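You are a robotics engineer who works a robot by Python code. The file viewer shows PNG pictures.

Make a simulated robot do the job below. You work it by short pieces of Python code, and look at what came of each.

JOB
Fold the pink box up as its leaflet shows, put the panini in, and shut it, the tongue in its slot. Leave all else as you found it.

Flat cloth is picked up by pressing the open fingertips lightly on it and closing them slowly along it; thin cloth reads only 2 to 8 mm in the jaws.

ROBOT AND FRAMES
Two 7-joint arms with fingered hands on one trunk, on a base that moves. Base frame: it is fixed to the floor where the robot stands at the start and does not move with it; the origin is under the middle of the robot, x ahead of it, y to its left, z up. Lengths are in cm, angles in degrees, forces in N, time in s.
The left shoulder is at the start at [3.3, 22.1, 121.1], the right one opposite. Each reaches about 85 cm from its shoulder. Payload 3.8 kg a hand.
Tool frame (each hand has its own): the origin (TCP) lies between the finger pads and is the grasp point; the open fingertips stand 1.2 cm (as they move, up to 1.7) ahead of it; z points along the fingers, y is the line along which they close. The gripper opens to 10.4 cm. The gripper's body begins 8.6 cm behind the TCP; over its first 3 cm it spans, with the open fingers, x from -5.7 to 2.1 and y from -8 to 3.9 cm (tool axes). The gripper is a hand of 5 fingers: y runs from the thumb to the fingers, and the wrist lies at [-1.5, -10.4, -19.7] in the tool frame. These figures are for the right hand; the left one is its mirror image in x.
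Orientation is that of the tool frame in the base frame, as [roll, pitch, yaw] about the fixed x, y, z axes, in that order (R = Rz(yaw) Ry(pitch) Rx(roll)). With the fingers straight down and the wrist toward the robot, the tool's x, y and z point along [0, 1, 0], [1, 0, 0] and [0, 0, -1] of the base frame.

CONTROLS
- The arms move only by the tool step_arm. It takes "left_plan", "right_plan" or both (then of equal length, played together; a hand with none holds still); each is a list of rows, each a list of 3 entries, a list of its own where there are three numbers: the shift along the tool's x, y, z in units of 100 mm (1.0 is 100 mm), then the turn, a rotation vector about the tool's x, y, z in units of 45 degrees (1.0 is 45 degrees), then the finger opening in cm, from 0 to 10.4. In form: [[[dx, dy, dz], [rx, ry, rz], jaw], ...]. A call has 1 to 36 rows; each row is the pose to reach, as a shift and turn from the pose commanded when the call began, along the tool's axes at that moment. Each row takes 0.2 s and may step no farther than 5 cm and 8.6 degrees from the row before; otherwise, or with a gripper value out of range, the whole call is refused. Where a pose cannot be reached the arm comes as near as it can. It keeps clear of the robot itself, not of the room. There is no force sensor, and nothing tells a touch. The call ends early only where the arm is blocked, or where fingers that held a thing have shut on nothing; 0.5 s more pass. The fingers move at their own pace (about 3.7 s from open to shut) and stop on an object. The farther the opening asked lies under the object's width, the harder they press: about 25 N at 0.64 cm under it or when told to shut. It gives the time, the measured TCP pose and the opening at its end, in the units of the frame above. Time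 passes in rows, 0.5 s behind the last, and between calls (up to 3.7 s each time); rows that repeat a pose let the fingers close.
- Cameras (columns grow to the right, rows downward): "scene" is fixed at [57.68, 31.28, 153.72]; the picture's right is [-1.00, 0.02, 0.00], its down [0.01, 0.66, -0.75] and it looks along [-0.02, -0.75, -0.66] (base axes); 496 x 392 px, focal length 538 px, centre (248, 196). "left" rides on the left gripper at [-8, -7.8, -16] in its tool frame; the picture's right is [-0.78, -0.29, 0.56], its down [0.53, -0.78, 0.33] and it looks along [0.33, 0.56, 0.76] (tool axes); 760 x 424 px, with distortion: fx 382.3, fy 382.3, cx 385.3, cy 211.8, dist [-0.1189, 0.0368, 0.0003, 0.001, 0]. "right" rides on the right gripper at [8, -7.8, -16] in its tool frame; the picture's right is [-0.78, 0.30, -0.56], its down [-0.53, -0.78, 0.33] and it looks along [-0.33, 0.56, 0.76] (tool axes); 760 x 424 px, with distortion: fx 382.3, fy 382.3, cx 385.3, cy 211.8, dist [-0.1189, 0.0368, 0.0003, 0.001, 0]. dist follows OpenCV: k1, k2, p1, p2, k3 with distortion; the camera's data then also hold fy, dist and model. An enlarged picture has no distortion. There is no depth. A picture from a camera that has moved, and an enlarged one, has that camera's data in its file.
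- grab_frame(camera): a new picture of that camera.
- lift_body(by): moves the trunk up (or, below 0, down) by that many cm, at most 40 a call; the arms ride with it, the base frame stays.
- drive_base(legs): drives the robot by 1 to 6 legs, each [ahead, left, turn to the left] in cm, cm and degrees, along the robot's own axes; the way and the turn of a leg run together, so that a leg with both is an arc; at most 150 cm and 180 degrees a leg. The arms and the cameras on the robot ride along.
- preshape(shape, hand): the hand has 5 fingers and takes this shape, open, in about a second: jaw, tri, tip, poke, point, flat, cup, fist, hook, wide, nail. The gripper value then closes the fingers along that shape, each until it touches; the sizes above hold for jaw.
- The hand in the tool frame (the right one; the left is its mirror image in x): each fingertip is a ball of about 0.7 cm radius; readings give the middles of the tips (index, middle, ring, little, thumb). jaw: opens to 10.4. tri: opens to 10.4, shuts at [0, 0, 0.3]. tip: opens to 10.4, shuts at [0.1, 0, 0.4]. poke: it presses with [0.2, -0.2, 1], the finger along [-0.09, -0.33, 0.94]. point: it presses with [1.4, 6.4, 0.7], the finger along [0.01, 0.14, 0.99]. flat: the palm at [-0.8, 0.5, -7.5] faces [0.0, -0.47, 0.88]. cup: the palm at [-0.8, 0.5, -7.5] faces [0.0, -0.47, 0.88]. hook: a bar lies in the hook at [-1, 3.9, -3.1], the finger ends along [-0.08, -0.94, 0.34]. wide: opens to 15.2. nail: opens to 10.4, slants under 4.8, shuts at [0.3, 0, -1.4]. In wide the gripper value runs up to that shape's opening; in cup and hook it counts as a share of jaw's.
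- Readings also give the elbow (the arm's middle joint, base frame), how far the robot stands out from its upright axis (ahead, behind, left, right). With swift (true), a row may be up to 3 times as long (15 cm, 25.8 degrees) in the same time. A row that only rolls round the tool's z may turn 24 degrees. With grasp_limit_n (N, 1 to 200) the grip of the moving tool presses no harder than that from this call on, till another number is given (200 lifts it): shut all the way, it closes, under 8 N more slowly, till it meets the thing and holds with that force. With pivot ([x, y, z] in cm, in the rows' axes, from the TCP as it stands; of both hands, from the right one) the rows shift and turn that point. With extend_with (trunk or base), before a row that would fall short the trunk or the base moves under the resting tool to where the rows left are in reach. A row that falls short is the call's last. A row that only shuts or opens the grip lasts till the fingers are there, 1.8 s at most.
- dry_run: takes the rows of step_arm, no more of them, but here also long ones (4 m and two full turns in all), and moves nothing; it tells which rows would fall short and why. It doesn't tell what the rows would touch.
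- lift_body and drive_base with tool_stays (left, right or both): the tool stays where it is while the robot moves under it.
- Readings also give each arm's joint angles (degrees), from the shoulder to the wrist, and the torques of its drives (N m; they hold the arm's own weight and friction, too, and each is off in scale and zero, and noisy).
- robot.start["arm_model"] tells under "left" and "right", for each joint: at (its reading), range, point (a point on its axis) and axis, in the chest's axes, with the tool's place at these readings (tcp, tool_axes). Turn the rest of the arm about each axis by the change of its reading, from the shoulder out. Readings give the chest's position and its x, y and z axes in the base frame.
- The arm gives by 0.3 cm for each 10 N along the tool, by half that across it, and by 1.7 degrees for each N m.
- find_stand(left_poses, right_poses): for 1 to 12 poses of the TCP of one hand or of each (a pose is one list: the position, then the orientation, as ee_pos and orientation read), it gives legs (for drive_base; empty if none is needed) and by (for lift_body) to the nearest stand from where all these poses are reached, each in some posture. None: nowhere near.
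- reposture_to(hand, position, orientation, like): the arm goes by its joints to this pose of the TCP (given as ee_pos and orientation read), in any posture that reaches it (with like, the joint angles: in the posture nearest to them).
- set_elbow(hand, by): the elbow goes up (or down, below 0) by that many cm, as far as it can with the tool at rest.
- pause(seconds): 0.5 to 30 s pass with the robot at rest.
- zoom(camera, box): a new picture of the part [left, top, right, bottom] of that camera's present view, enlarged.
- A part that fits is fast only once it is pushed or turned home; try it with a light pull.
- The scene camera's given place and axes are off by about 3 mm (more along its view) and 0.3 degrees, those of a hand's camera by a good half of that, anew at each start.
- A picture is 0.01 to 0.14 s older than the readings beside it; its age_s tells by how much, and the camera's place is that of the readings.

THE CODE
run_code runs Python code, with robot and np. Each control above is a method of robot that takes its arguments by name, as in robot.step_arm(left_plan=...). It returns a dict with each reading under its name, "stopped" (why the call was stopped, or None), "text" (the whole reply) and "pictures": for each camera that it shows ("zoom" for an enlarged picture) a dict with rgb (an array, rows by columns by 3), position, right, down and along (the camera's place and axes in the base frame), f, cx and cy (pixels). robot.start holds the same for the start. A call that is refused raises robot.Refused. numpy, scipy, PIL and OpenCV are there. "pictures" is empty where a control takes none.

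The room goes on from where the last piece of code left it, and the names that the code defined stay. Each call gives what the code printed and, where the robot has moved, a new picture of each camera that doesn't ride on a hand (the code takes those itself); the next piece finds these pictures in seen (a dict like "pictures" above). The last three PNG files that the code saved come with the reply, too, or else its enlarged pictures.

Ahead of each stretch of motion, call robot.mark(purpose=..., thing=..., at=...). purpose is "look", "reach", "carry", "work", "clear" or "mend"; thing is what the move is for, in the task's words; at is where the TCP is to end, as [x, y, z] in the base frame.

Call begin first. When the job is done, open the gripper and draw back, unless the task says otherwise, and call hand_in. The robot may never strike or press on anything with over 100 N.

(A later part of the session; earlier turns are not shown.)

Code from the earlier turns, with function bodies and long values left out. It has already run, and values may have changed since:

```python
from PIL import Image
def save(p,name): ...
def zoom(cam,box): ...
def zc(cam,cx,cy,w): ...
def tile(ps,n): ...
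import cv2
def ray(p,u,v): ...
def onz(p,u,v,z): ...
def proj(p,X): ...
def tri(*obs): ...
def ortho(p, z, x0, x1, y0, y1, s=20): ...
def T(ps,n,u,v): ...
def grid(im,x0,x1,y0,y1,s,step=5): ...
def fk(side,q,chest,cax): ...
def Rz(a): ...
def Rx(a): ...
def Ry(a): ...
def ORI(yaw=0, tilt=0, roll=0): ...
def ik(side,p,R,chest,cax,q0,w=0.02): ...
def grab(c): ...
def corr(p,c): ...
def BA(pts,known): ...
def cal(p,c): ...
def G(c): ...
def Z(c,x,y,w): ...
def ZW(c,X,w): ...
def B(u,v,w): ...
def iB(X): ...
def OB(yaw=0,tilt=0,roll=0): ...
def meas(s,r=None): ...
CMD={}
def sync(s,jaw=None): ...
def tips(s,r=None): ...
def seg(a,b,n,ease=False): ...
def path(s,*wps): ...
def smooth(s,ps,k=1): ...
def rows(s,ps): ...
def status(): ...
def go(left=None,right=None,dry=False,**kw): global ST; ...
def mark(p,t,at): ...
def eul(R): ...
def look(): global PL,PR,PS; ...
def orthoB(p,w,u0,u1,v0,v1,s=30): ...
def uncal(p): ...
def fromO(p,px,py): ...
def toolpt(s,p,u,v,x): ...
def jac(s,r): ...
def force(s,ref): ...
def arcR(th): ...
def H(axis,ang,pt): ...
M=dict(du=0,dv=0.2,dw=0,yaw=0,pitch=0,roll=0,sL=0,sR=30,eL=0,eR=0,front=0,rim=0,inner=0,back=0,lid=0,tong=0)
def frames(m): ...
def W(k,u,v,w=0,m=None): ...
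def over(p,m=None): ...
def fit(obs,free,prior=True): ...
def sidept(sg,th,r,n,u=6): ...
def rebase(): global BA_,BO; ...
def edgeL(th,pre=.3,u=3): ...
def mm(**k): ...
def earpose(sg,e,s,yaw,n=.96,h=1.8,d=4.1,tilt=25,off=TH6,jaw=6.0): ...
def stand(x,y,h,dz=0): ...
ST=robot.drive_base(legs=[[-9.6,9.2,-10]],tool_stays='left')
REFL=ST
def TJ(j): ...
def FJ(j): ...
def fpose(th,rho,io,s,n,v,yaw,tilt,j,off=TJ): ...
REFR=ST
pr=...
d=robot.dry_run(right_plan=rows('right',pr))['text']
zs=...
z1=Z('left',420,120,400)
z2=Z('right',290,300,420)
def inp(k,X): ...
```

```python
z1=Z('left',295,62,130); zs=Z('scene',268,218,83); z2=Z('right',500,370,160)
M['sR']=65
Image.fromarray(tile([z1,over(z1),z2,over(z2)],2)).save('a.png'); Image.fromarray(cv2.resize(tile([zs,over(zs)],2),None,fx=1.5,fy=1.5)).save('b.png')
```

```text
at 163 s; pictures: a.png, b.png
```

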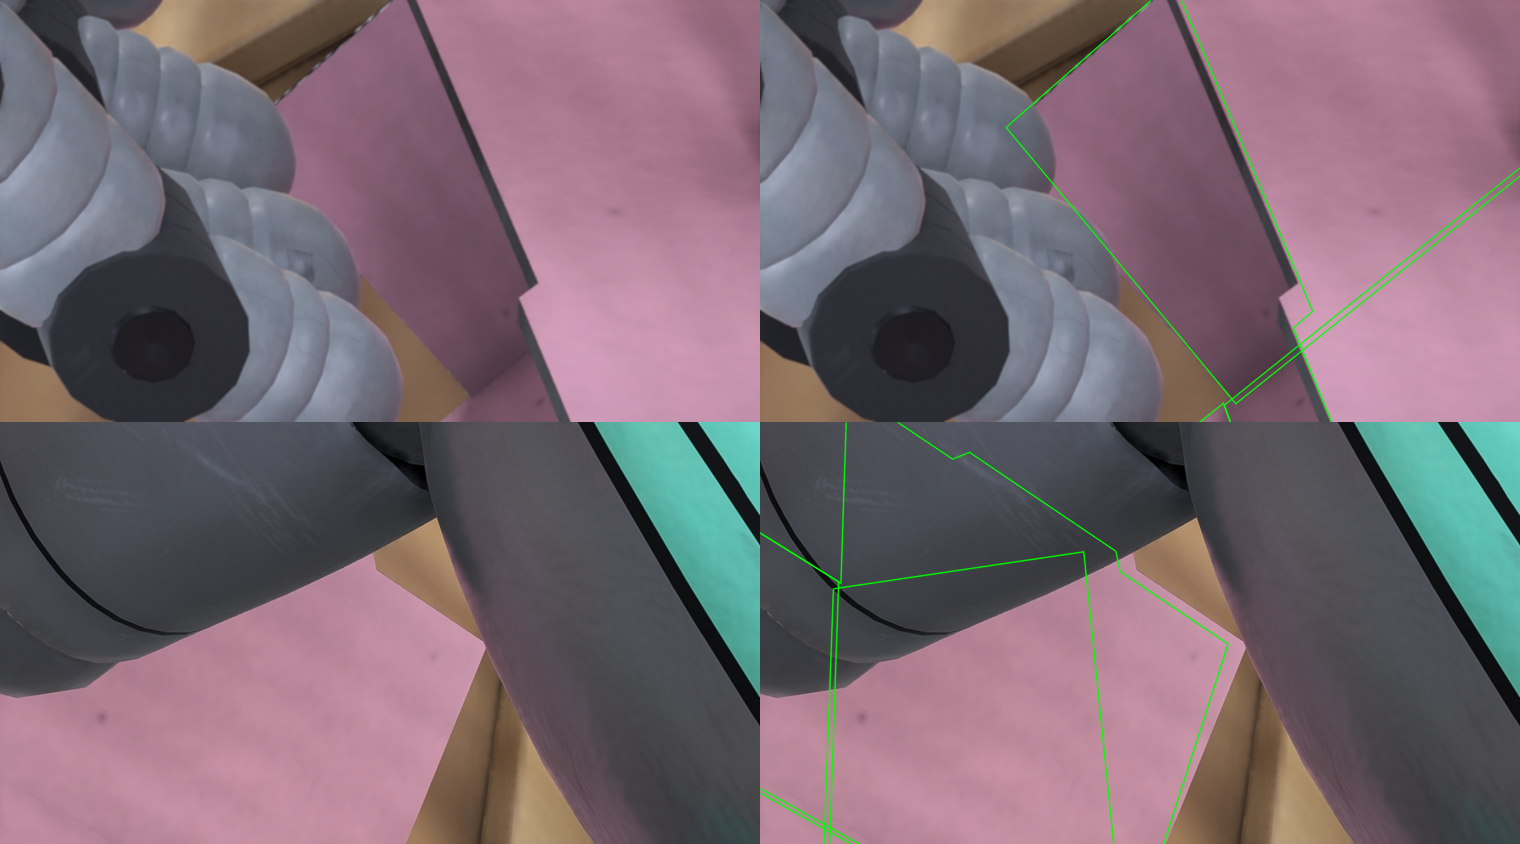

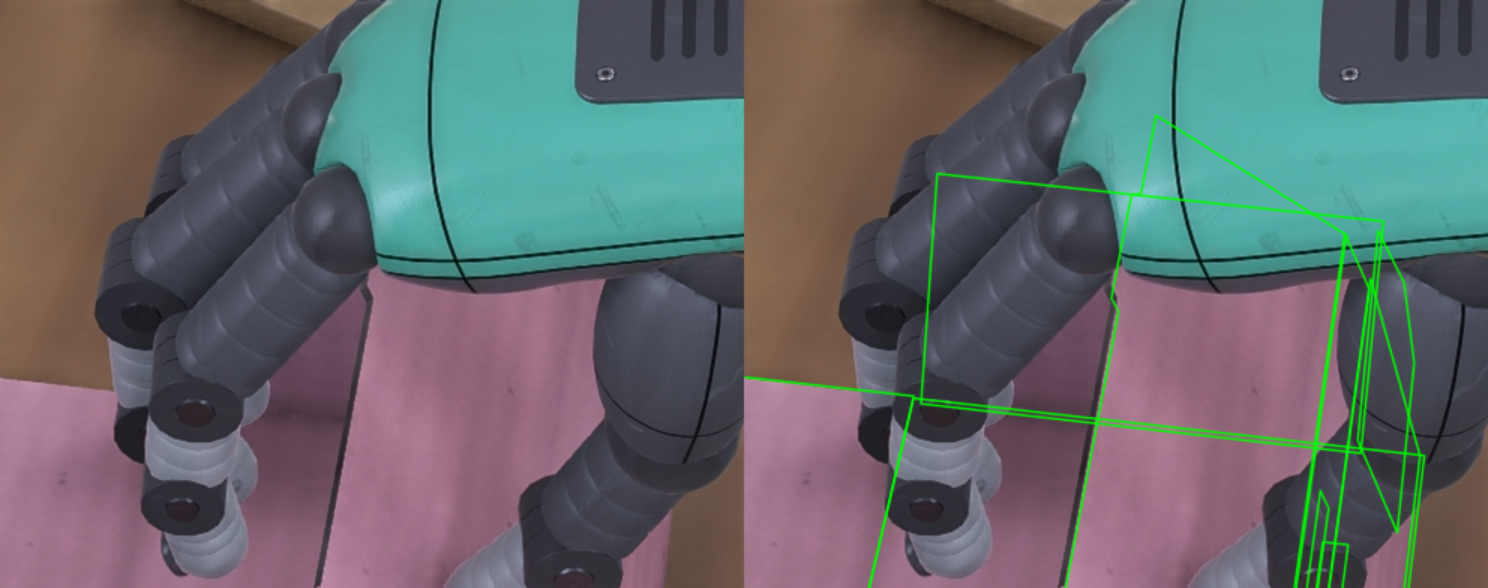

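```python
rebase()
def TJ2(j): return np.array([0,-max(j/2+.8,3.0),.3])
pr=[fpose(t,r_,i_,s,n,v,y,tl_,j,TJ2) for t,r_,i_,s,n,v,y,tl_,j in [(98,20,14,8.1,.96,2,4,20,3.6),(86,15,10,8.2,.96,2,4,20,4.5),(73,10,6,8.3,.96,2,4,20,5),(60,5,3,8.4,.96,2,6,20,5.5),(48,0,0,9.0,1.1,1.5,10,20,6)]]
RG=np.array([-2.8,5.95,0.0])
def rpose(X,yaw,tilt,roll=0,j=10.4,off=RG):
    R=OB(yaw,tilt,roll); return (np.array(X)-R@off,R,j)
pr+=seg(pr[-1],rpose(B(-9.6,-2.2,11.6),35,20),8,True)
pl=path('left',(CMD['left'][0]+[0,0,-.5],None,0,4))
d=robot.dry_run(right_plan=rows('right',pr))['text']; print(d)
if d.startswith('every row'):
    mark('reach','front wall of the pink box',pr[-1][0]); go(right=pr,left=pl); print(force('left',REFL)); look(); M.update(front=50,rim=0,inner=0,eR=66,sR=72)
    zs=Z('scene',280,255,170); Image.fromarray(tile([zs,over(zs)],2)).save('c.png')
    Image.fromarray(tile([over(PL),over(PR)],1)).save('b.png')
```

```text
[ 48.17 -27.45  85.18] -10.202448947386113
right hand would fall short: row 11, 12, 13 (row 11: joint 4 at its end (1 is at the shoulder); short by 1.2 cm and 2.0 degrees; the last pose is in reach with the trunk moved by 5.0 cm; with extend_with the robot looks for a place from which the rows are in reach)
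right fingertips at the last pose, as now bent (base frame): [[33.9, -26.2, 95.1], [34.6, -27.7, 95.1], [35.2, -29.3, 95.5], [35.7, -30.8, 96.7], [29.8, -28.8, 93.4]]
at 163 s; pictures: scene
```

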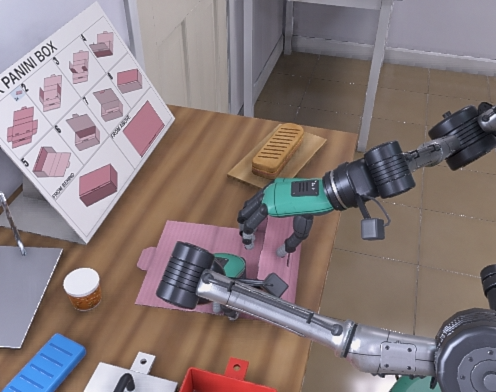

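```python
pr=pr[:5]
mark('reach','front wall of the pink box',pr[-1][0]); go(right=pr,left=pl); print(force('left',REFL)); look(); M.update(front=50,rim=0,inner=0,eR=66,sR=72)
zs=Z('scene',280,255,170); Image.fromarray(tile([zs,over(zs)],2)).save('c.png')
Image.fromarray(tile([over(PL),over(PR)],1)).save('b.png')
```

```text
t 165.4 stopped None chest [0.24, -19.61, 121.35]
left tcp [8.92 9.45 1.05] err [-0.02 -0.18  0.75] [-0.48 -0.3  -0.12] jaw 0.0 idx [8.26 8.98 0.81] th [ 8.93 10.17  0.84]
   tips [[-0.62, 0.49, 0.29], [1.14, 0.36, 0.34], [2.7, 0.07, 0.04], [4.17, 0.32, -1.24], [0.0, -0.73, 0.21]]
   q [60.1, 13.9, -37.4, 46.6, 74.9, -87.8, -75.9] tau [8.84, 2.36, -0.13, 1.68, -0.45, 0.05, -0.2] elbow [33.57, 2.02, 106.84]
right tcp [-3.28  2.15  7.6 ] err [0.08 0.03 0.1 ] [-0.  -0.1 -0.2] jaw 5.85 idx [0.13 3.39 8.48] th [-6.75  1.65  5.98]
   tips [[0.64, 3.66, 0.4], [-1.15, 3.78, 0.42], [-2.77, 3.74, 0.03], [-4.24, 3.98, -1.22], [0.1, -3.85, 0.32]]
   q [29.0, 20.0, -57.5, 122.2, -12.9, -81.9, 53.0] tau [8.48, -1.35, 4.81, 6.1, -0.86, 0.65, -0.02] elbow [12.29, -51.87, 96.11]
[ 1.57 -0.96 10.71]
at 165 s; pictures: scene, a.png, c.png, b.png
```

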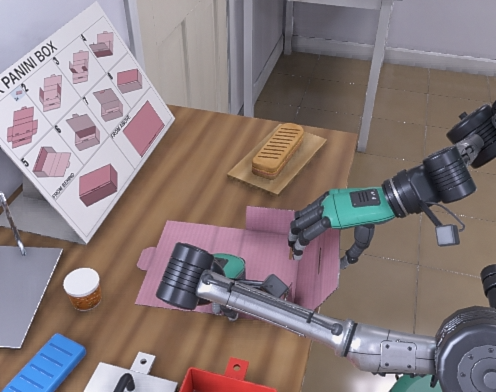

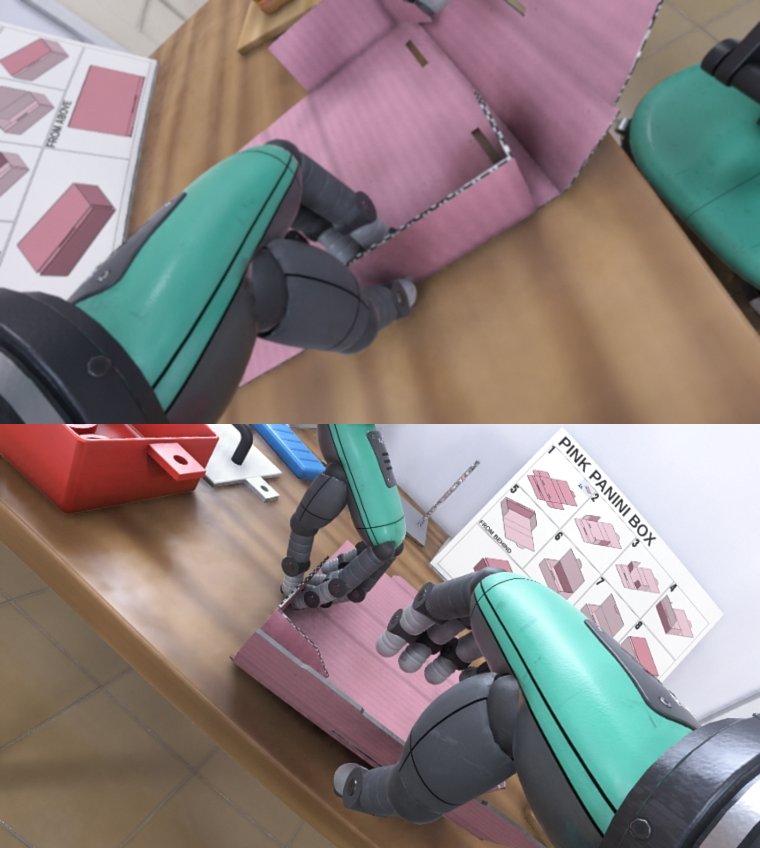

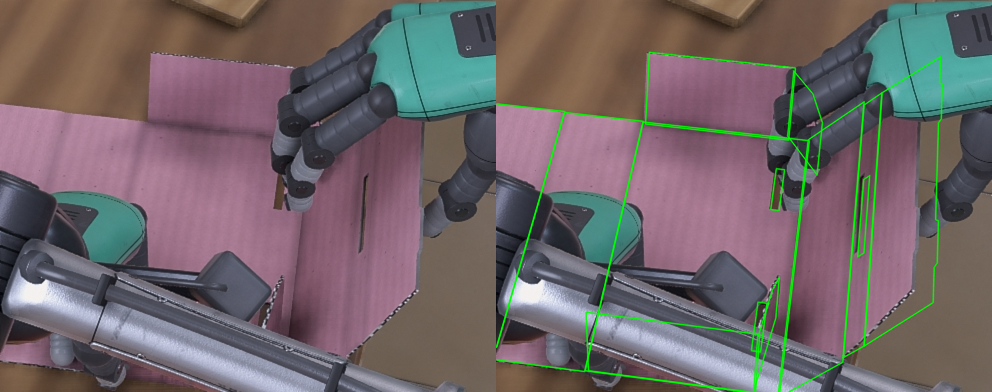

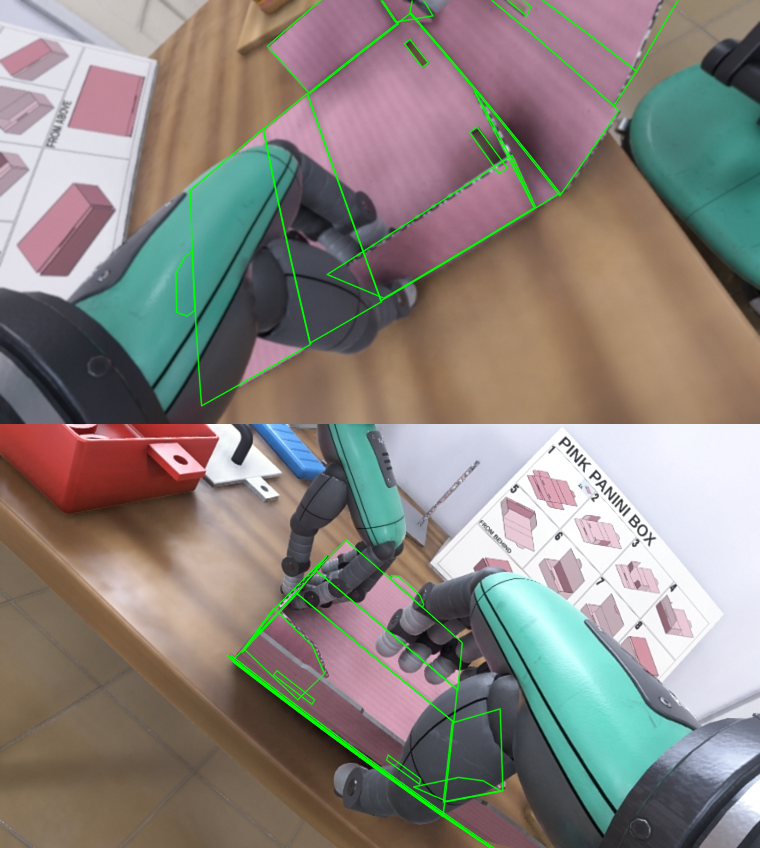

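```python
fit([('lid',(25.08,9.77),PS,(135,303)),('lid',(25.08,-9.77),PS,(167,221)),('front',(-4.85,9.72),PL,(617,108)),('front',(-4.85,9.72,-.09),PR,(231,657-424)),('inner',(-11.05,9.1,-.09),PR,(257,631-424)),('inner',(-11.05,9.1,0),zs,(417,290)),('rim',(-5.35,2.9),zs,(360,252)),('sR',(10.25,-14.53,0),PL,(269,48)),('sR',(10.25,-14.53,0),zs,(151,54)),('sL',(1.27,14.53,-.09),PL,(510,156))],['du','dv','yaw','sR','front','rim','inner'])
rebase(); print(iB(W('inner',-11.05,0,0)))
pr=path('right',(*rpose(B(-2,-1.5,11.4),25,16,j=9),4),(*rpose(B(-8.2,-2.4,11.0),50,12),5),(*rpose(B(-8.0,-2.4,7.9),52,12),3))
pr=smooth('right',pr)
print(robot.dry_run(right_plan=rows('right',pr))['text'])
```

```text
{'du': 0.02, 'dv': -0.1, 'yaw': 0.24, 'sR': 76.11, 'front': 51.51, 'rim': 3.78, 'inner': 8.24} res [0.11 0.16 0.07 0.09 0.1  0.12 0.09 0.2  0.04 0.1 ]
[ 48.17 -27.55  85.18] -9.961517672621378
[-5.89  0.    9.19]
every row is in reach
right fingertips at the last pose, as now bent (base frame): [[36.1, -27.4, 92.2], [37.2, -28.7, 92.2], [38.2, -29.9, 92.6], [39.3, -31.1, 93.8], [31.0, -32.8, 90.7]]
at 165 s; pictures: scene
```

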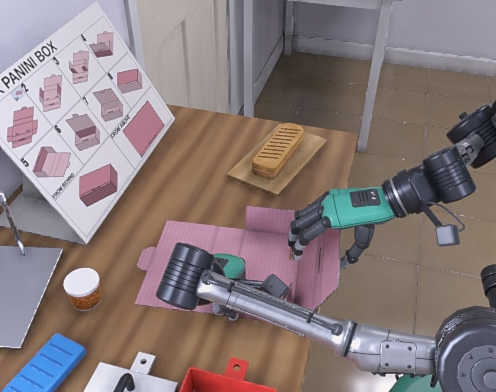

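```python
def ring(t,r_,i_,s,v,yaw,tilt,n=.98,roll=0,j=10.4): return rpose(W('inner',-s,v,-n,mm(front=t,rim=r_,inner=i_)),yaw,tilt,roll,j)
pr+=[ring(*a) for a in [(54,4,8,10,-2.4,54,12),(61,7,10,10,-2.4,56,12),(69,10,11,10,-2.4,59,12),(77,13,13,10,-2.4,63,12),(85,16,14,10,-2.4,68,12),(92,19,15,10,-2.4,74,12),(97,21,16,10,-2.4,81,13),(99,22,16,10,-2.4,88,15),(99,23,17,10,-2.4,95,18),(99,24,17,10,-2.4,100,22)]]
d=robot.dry_run(right_plan=rows('right',pr))['text']; print(d)
print([iB(p+R@[0,-5.9,.2]) for p,R,j in pr[-8:]])
if d.startswith('every row'):
    mark('work','front wall of the pink box',pr[-1][0]); go(right=pr); print(force('left',REFL)); look(); M.update(front=99,rim=24,inner=17,eR=85,sR=68)
    zs=Z('scene',280,245,150); Image.fromarray(tile([zs,over(zs)],2)).save('c.png')
    Image.fromarray(tile([over(PL),over(PR)],1)).save('b.png')
```

```text
every row is in reach
right fingertips at the last pose, as now bent (base frame): [[48.2, -32.5, 92.9], [49.9, -32.5, 92.9], [51.5, -32.7, 93.3], [53.1, -32.9, 94.5], [48.7, -39.5, 90.2]]
[array([-11.26, -10.86,   6.9 ]), array([ -8.88, -11.42,   7.23]), array([ -6.32, -12.06,   7.24]), array([ -3.74, -12.73,   6.97]), array([ -1.37, -13.32,   6.43]), array([  0.4 , -13.69,   5.87]), array([  1.91, -13.81,   5.19]), array([  2.94, -13.63,   4.36])]
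t 170.7 stopped None chest [0.22, -19.61, 121.36]
left tcp [8.93 9.54 1.04] err [-0.02 -0.15  0.74] [-0.42 -0.52  0.07] jaw 0.02 idx [8.07 9.25 0.85] th [ 8.95 10.27  0.83]
   tips [[-0.83, 0.33, 0.26], [1.14, 0.4, 0.22], [2.7, 0.07, 0.04], [4.17, 0.32, -1.24], [0.0, -0.73, 0.21]]
   q [60.0, 14.0, -37.4, 46.7, 74.9, -87.7, -75.8] tau [9.37, 0.38, -0.35, 1.58, -0.38, 0.03, -0.24] elbow [33.57, 2.02, 106.84]
right tcp [ 2.06 -8.37  6.87] err [ 0.05 -0.06  0.11] [ 0.2  -0.2  -0.14] jaw 9.74 idx [ 0.44 -2.92  8.8 ] th [  2.95 -13.69   4.55]
   tips [[0.65, 5.96, 0.34], [-1.13, 5.87, 0.52], [-2.83, 5.95, 0.07], [-4.33, 5.71, -1.99], [0.04, -5.87, 0.11]]
   q [50.9, 32.4, -43.6, 73.9, 107.9, -80.4, -77.6] tau [12.73, 3.18, 6.68, 4.23, 0.72, 0.48, 0.03] elbow [17.48, -59.15, 104.94]
[ 1.61  0.43 11.09]
at 171 s; pictures: scene, a.png, c.png, b.png
```

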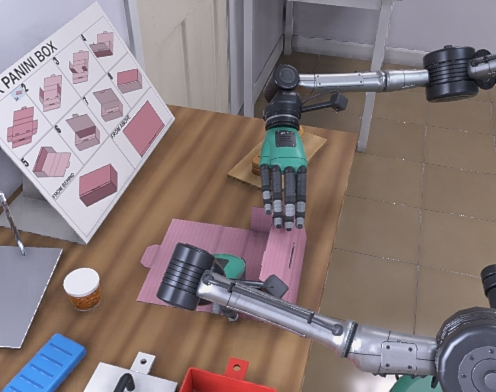

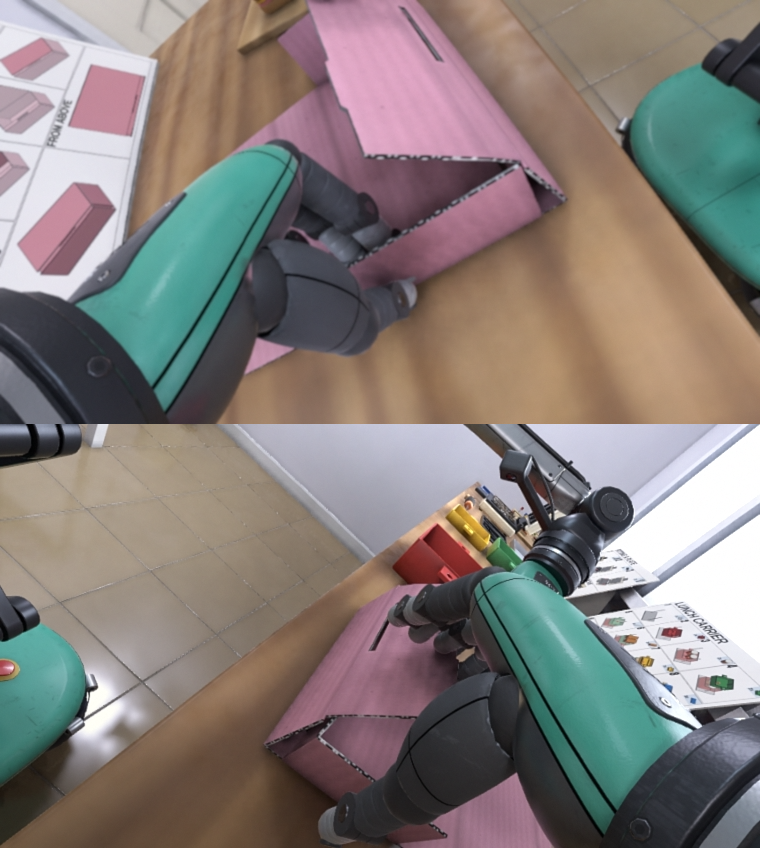

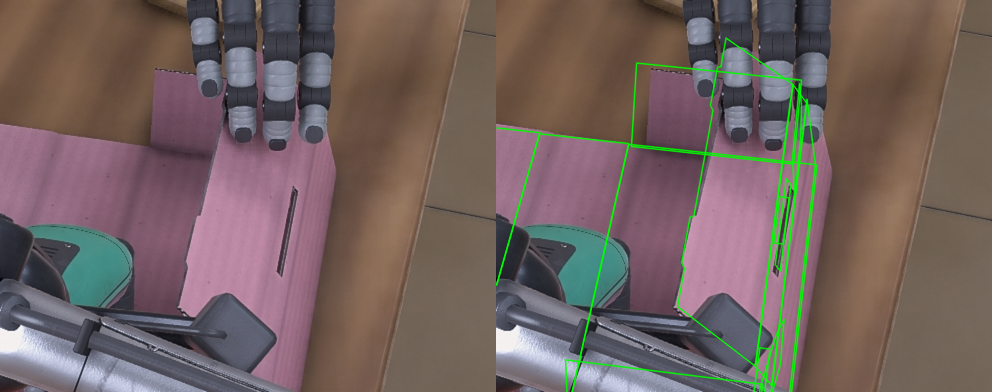

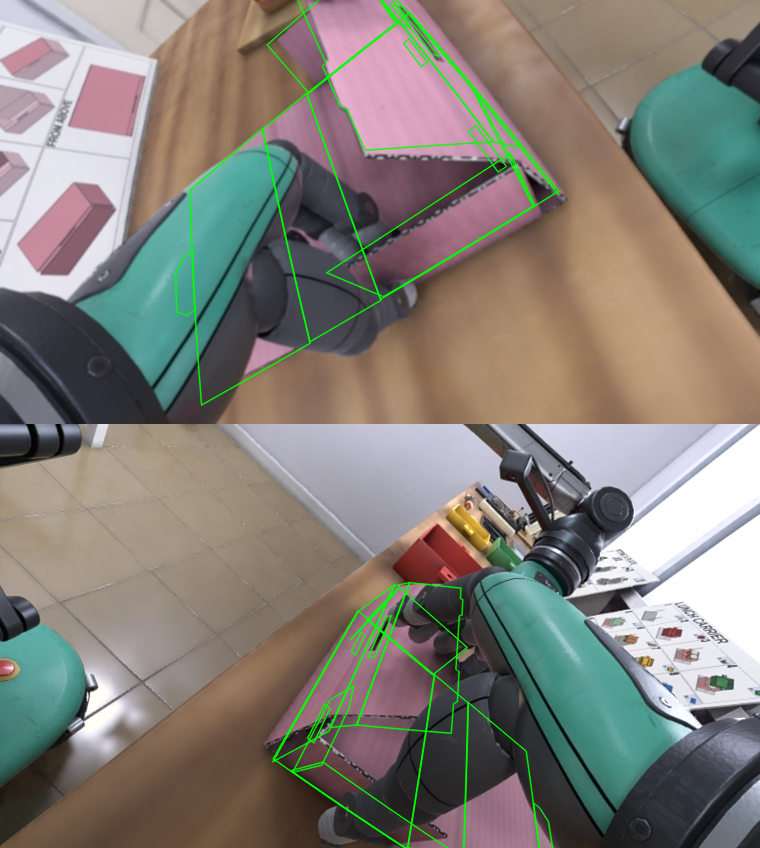

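```python
z2=Z('right',350,320,260); z1=Z('left',460,170,260)
fit([('lid',(25.08,9.77),PS,(136.5,300.5)),('lid',(25.08,-9.77),PS,(173,219)),('front',(0,9.72,-.09),PL,(565,201)),('front',(0,-9.72,-.09),PR,(265,745-424)),('inner',(-11.05,9.1,-.09),PL,(365,156)),('inner',(-11.05,9.1,-.18),zs,(180,305)),('rim',(-5.35,2.9,-.18),zs,(283,276)),('rim',(-5.35,-2.9,-.18),zs,(298,189)),('rim',(-5.35,2.9,-.18),PL,(445,62)),('front',(-4.85,9.72,-.09),PL,(523,166)),('sR',(10.25,-14.53,0),PL,(277,39)),('sR',(10.25,-14.53,0),zs,(154,71)),('sR',(10.25,-14.53,-.09),PR,(446,837-424)),('sR',(1.27,-14.53,-.09),PR,(319,737-424))],['du','dv','yaw','sR','front','rim','inner'])
Image.fromarray(tile([z1,over(z1),z2,over(z2)],2)).save('a.png')
print([inp('inner',x) for x in tips('right')])
```

```text
{'du': -0.42, 'dv': 0.49, 'yaw': -2.43, 'sR': 74.69, 'front': 104.57, 'rim': 15.85, 'inner': 15.93} res [0.08 0.07 0.06 0.09 0.14 0.06 0.08 0.13 0.09 0.03 0.14 0.09 0.07 0.12]
[array([-7.65, -3.37, -2.87]), array([-8.78, -3.01, -1.52]), array([-10.31,  -2.74,  -0.69]), array([-12.78,  -3.4 ,  -0.85]), array([ -6.86, -14.02,   2.26])]
at 174 s; pictures: a.png
```

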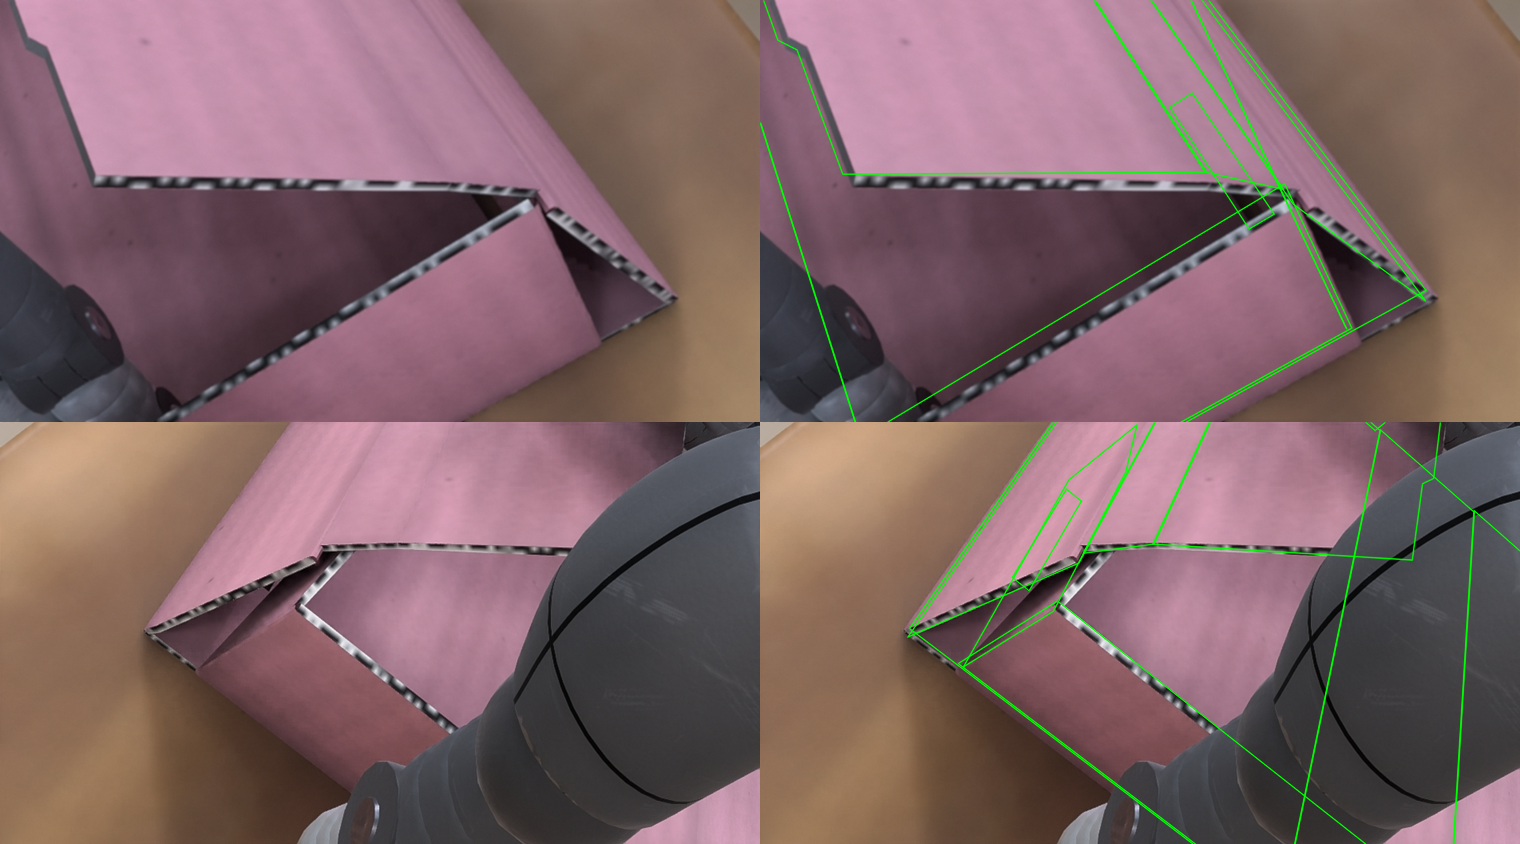

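```python
rebase(); REFR=ST
print(iB(tips('right')))
R_=OB(101,29); tgt=B(3.6,-10.62,3.9)-R_@TJ(7)
pr=path('right',(tgt,R_,7.0,9,1))
pr=[(p,R,max(7.0,10.4-3.4*(i+1)/6)) for i,(p,R,j) in enumerate(pr)]
print(iB(tgt+R_@RG),iB(tgt+R_@[-2.75,4.25,0]))
mark('work','right side wall of the pink box',tgt); go(right=pr); print(force('left',REFL),force('right',REFR)); look(); M.update(sR=90)
z2=Z('right',350,300,300); z1=Z('left',460,170,300)
Image.fromarray(tile([z1,over(z1),z2,over(z2)],2)).save('b.png')
print([inp('inner',x) for x in tips('right')])
```

```text
[ 47.84 -27.    85.18] -12.387159126163894
[[  1.01  -3.37   8.8 ]
 [  2.75  -3.01   8.61]
 [  4.43  -2.74   9.06]
 [  6.1   -3.4   10.89]
 [  3.97 -14.02   4.55]]
[ 4.67 -1.43  9.13] [ 4.9  -2.9   8.31]
t 175.9 stopped None chest [0.19, -19.59, 121.34]
left tcp [8.95 9.45 1.15] err [-0.03 -0.13  0.85] [-0.33 -0.54 -0.04] jaw 0.0 idx [8.57 9.04 0.81] th [ 9.01 10.1   0.97]
   tips [[-0.35, 0.41, 0.37], [1.2, 0.41, 0.33], [2.7, 0.07, 0.04], [4.17, 0.32, -1.24], [0.07, -0.65, 0.17]]
   q [59.9, 14.0, -37.4, 47.0, 74.9, -87.7, -75.7] tau [9.46, 1.91, 0.14, 1.27, -0.58, 0.44, -0.14] elbow [33.56, 2.47, 106.54]
right tcp [ 2.77 -7.15  6.15] err [-0.15 -0.04 -0.1 ] [-0.01 -0.3   0.19] jaw 7.07 idx [ 1.38 -3.47  7.86] th [  3.49 -10.75   3.79]
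   tips [[0.65, 4.22, 0.38], [-1.12, 4.27, 0.38], [-2.79, 4.24, 0.04], [-4.16, 4.29, -1.23], [0.01, -4.36, 0.28]]
   q [48.9, 30.4, -42.7, 70.5, 112.6, -78.3, -81.9] tau [13.24, 2.39, 6.18, 3.96, 0.56, 0.29, 0.03] elbow [17.75, -58.56, 103.79]
[ 0.02 -0.6  11.12] [ 0.49 -0.28  0.65]
[array([-7.27, -3.47, -1.93]), array([-8.54, -3.09, -0.76]), array([-9.95, -2.95,  0.19]), array([-11.79,  -3.25,   0.36]), array([ -5.99, -10.75,   2.48])]
at 176 s; pictures: scene, a.png, b.png
```

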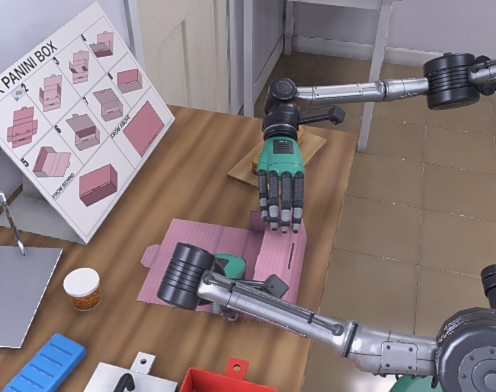

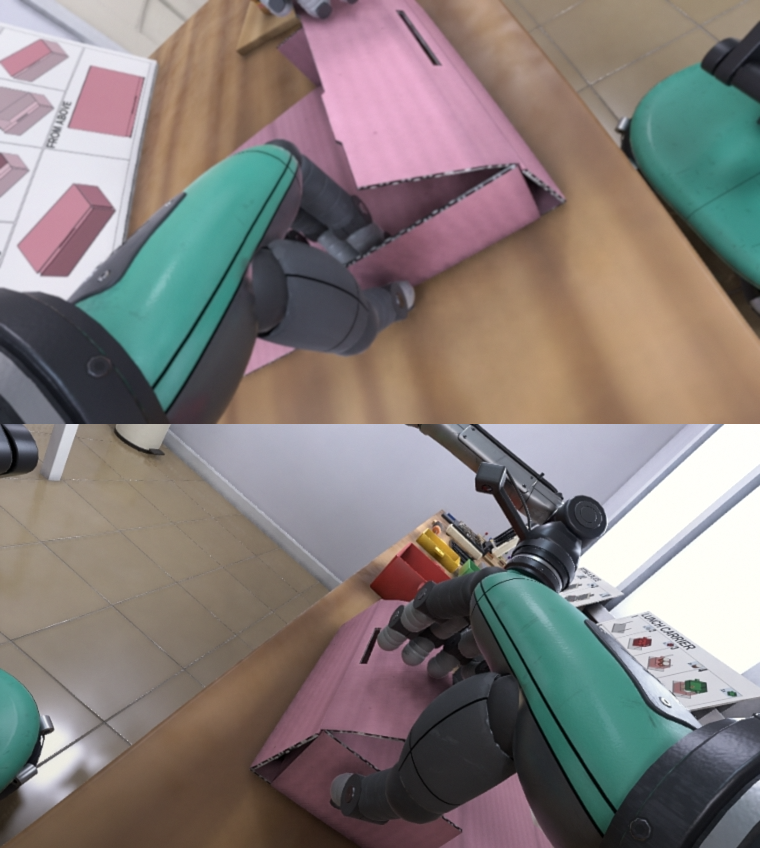

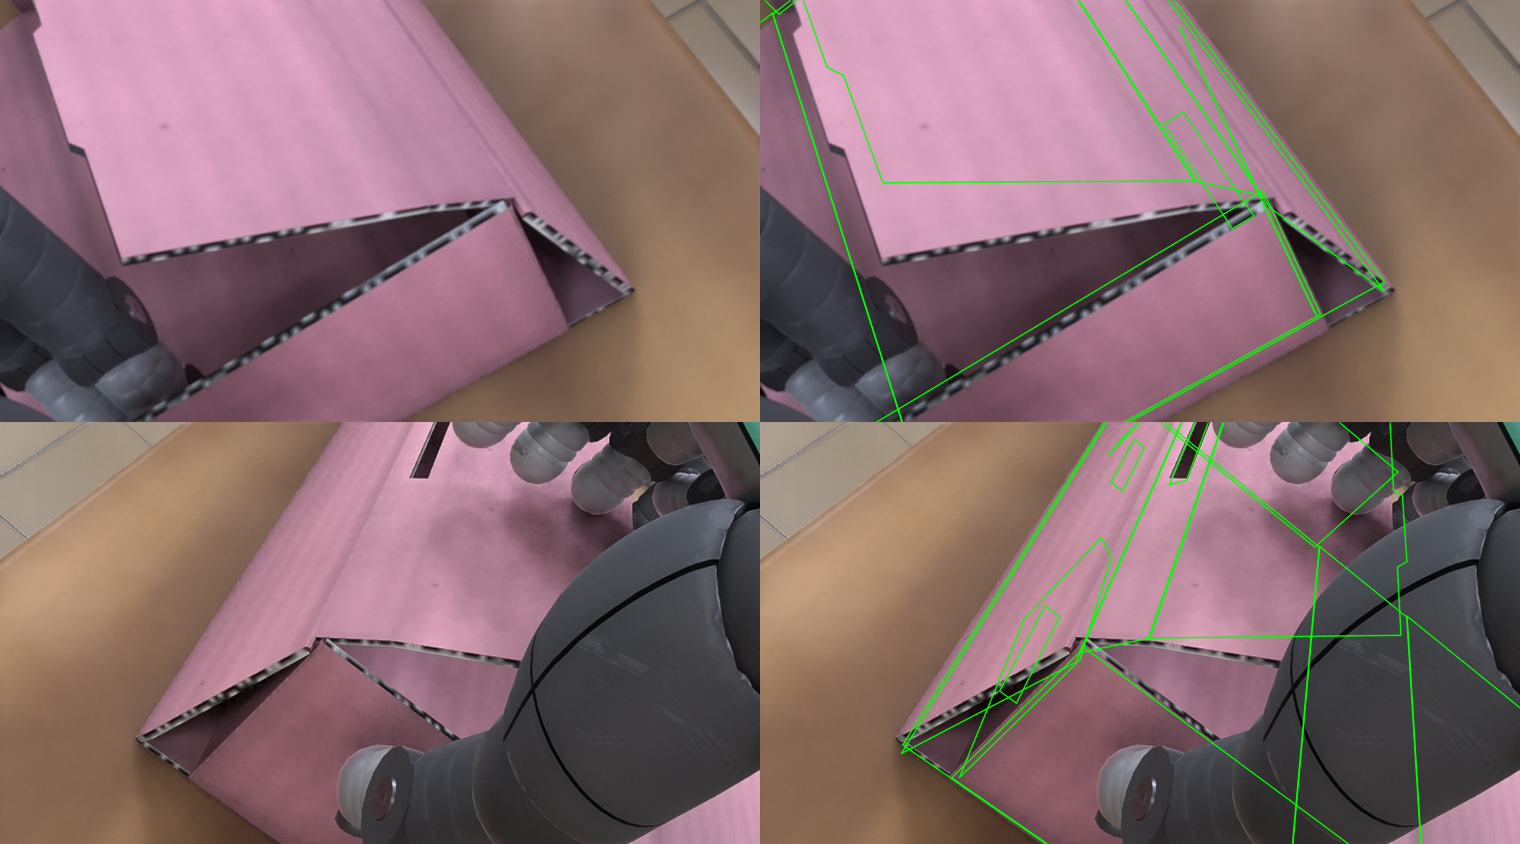

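```python
R_=OB(101,20.5); tgt=B(4.2,-10.66,2.75)-R_@TJ(7)
pr=path('right',(tgt,R_,7.0,8,1))
print([iB(tgt+R_@np.array(t)) for t in ST['right_fingertips']])
mark('work','inner wall of the pink box',tgt); go(right=pr); print(force('left',REFL),force('right',REFR)); look(); M.update(front=97,rim=60,inner=15)
z2=Z('right',350,280,300); z1=Z('left',440,170,340)
Image.fromarray(tile([z1,over(z1),z2,over(z2)],2)).save('b.png')
```

```text
[array([ 2.03, -2.92,  5.66]), array([ 3.76, -2.54,  5.68]), array([ 5.43, -2.36,  5.98]), array([ 6.85, -2.49,  7.19]), array([  4.2 , -10.72,   2.75])]
t 178.0 stopped None chest [-0.05, -19.73, 121.39]
left tcp [8.87 9.57 1.05] err [-0.08  0.    0.75] [-0.33 -0.54 -0.04] jaw 0.04 idx [8.64 9.16 0.8 ] th [ 9.13 10.26  0.84]
   tips [[-0.21, 0.41, 0.27], [1.15, 0.51, 0.38], [2.7, 0.07, 0.04], [4.17, 0.32, -1.24], [0.27, -0.69, 0.19]]
   q [59.8, 14.1, -37.4, 47.1, 74.9, -87.7, -75.7] tau [10.06, 0.98, 0.49, 1.88, -0.41, 0.69, -0.23] elbow [33.71, 2.6, 106.89]
right tcp [ 3.55 -6.83  4.74] err [ 0.09 -0.04  0.2 ] [ 0.09 -0.4  -0.11] jaw 7.07 idx [ 2.13 -2.95  5.86] th [  4.3  -10.74   2.94]
   tips [[0.65, 4.22, 0.38], [-1.12, 4.27, 0.38], [-2.59, 4.33, 0.0], [-4.16, 4.29, -1.23], [0.01, -4.36, 0.28]]
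   q [51.8, 29.6, -46.6, 71.2, 105.6, -76.8, -77.8] tau [12.65, 1.73, 5.27, 3.89, 0.31, 0.28, 0.01] elbow [18.76, -58.24, 104.56]
[-1.12  0.52 10.64] [ 0.5  -1.32  2.69]
at 178 s; pictures: scene, a.png, b.png
```

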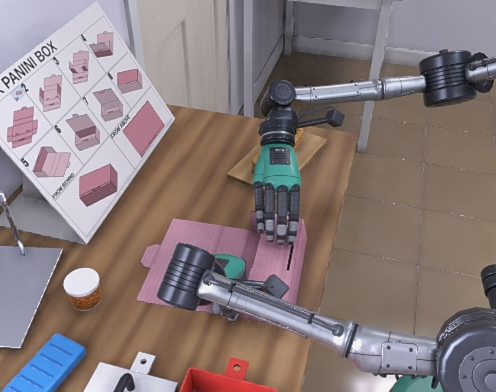

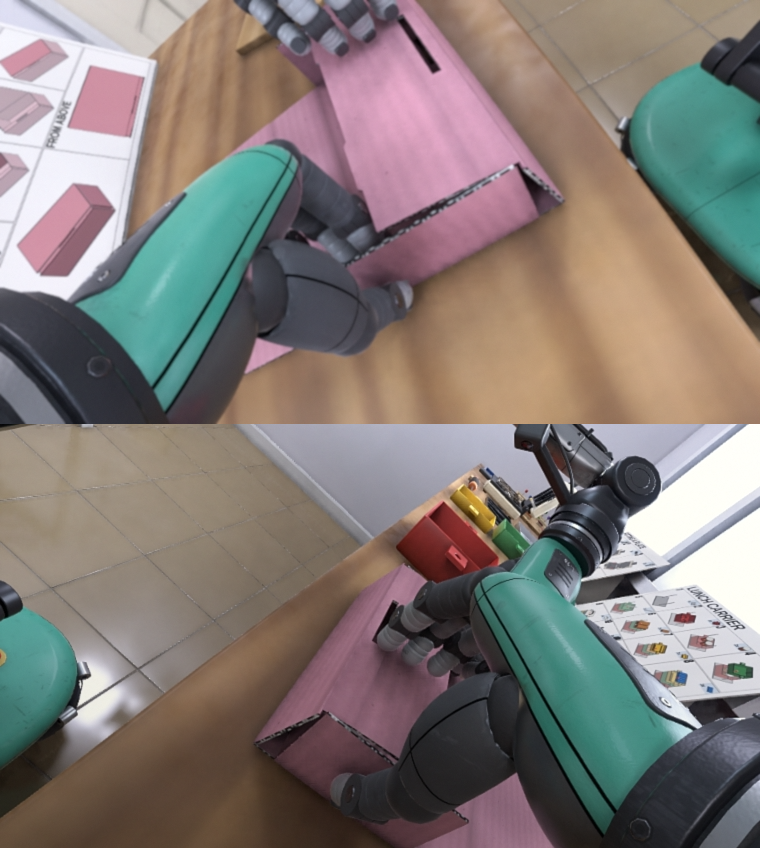

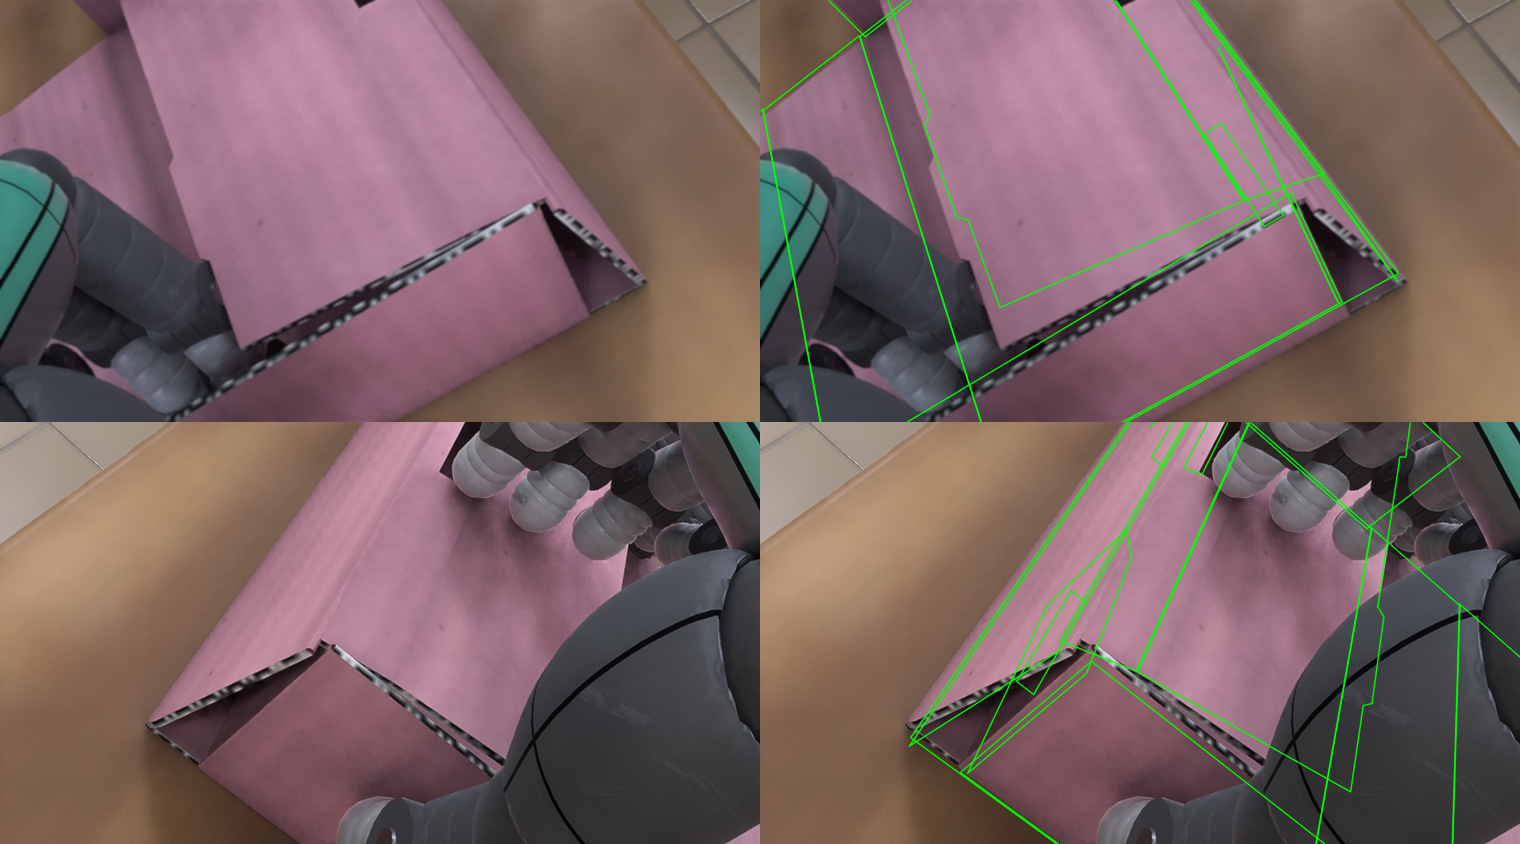

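```python
def RJ(j): return np.array([-2.72,j/2+.76,0.02])
p,R,_=CMD['right']; X0=iB(p+R@RJ(7)); print(X0)
sched=[(101,20.5,7.6),(100,20,8.2),(97,19,8.8),(92,18,9.4),(85,17,9.9),(77,16,9.9),(69,15,9.9),(61,15,9.9),(53,15,9.9),(45,15,9.9),(37,15,9.4),(29,15,8.8),(22,15,8.2),(15,15,7.6),(9,15,7.0),(4,15,6.5),(1,15,6.0),(0,15,5.6)]
pr=[]
for i,(y,t,j) in enumerate(sched):
    f=(i+1)/len(sched); pr.append(rpose(B(*(X0+f*np.array([-.1,0,-.45]))),y,t,0,j,RJ(j)))
print(np.array([iB(p+R@TJ(j)) for p,R,j in pr]))
d=robot.dry_run(right_plan=rows('right',pr))['text']; print(d)
if d.startswith('every row'):
    mark('work','inner wall of the pink box',pr[-1][0]); go(right=pr); print(force('left',REFL)); look(); M.update(front=100,rim=65,inner=25)
    z2=Z('right',290,300,420); z1=Z('left',420,130,420); zs=Z('scene',270,255,150)
    Image.fromarray(tile([z1,over(z1),z2,over(z2)],2)).save('b.png');Image.fromarray(tile([zs,over(zs)],2)).save('c.png')
```

```text
[ 5.36 -2.37  6.01]
[[  4.3  -11.21   2.51]
 [  4.25 -11.78   2.36]
 [  3.83 -12.33   2.3 ]
 [  2.98 -12.79   2.26]
 [  1.67 -12.97   2.27]
 [  0.21 -12.41   2.43]
 [ -1.16 -11.66   2.6 ]
 [ -2.4  -10.67   2.57]
 [ -3.48  -9.51   2.55]
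 [ -4.4   -8.22   2.52]
 [ -4.74  -6.52   2.63]
 [ -4.72  -4.8    2.76]
 [ -4.41  -3.35   2.89]
 [ -3.9   -2.01   3.02]
 [ -3.24  -0.96   3.15]
 [ -2.61  -0.19   3.25]
 [ -2.01   0.23   3.36]
 [ -1.58   0.35   3.44]]
every row is in reach
right fingertips at the last pose, as now bent (base frame): [[54.0, -27.4, 90.5], [53.6, -29.0, 90.5], [53.2, -30.6, 90.9], [52.6, -32.0, 92.2], [45.8, -26.2, 88.4]]
t 182.3 stopped None chest [-0.04, -19.71, 121.38]
left tcp [8.88 9.55 1.07] err [-0.07 -0.02  0.77] [-0.54 -0.6  -0.02] jaw 0.03 idx [8.65 9.14 0.82] th [ 8.92 10.21  0.92]
   tips [[-0.21, 0.41, 0.27], [1.15, 0.51, 0.38], [2.7, 0.07, 0.04], [4.17, 0.32, -1.24], [0.04, -0.66, 0.14]]
   q [59.8, 14.1, -37.4, 47.2, 74.9, -87.7, -75.8] tau [9.5, 1.42, 0.1, 1.29, -0.47, 0.52, -0.17] elbow [33.71, 2.6, 106.89]
right tcp [1.96 0.37 4.79] err [ 0.15 -0.02  0.13] [-0.06 -0.29  0.09] jaw 5.21 idx [5.5  0.94 5.37] th [-1.11  0.39  3.6 ]
   tips [[0.57, 3.56, 0.37], [-1.0, 3.44, 0.42], [-2.67, 3.69, -0.01], [-4.33, 3.78, -1.2], [0.03, -3.28, 0.34]]
   q [30.3, 12.4, -52.5, 108.9, -14.9, -85.0, 55.6] tau [8.98, -2.28, 4.08, 4.71, -0.55, 0.34, -0.07] elbow [13.88, -48.35, 95.87]
[-0.25  0.12 11.34]
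at 182 s; pictures: scene, a.png, b.png, c.png
```

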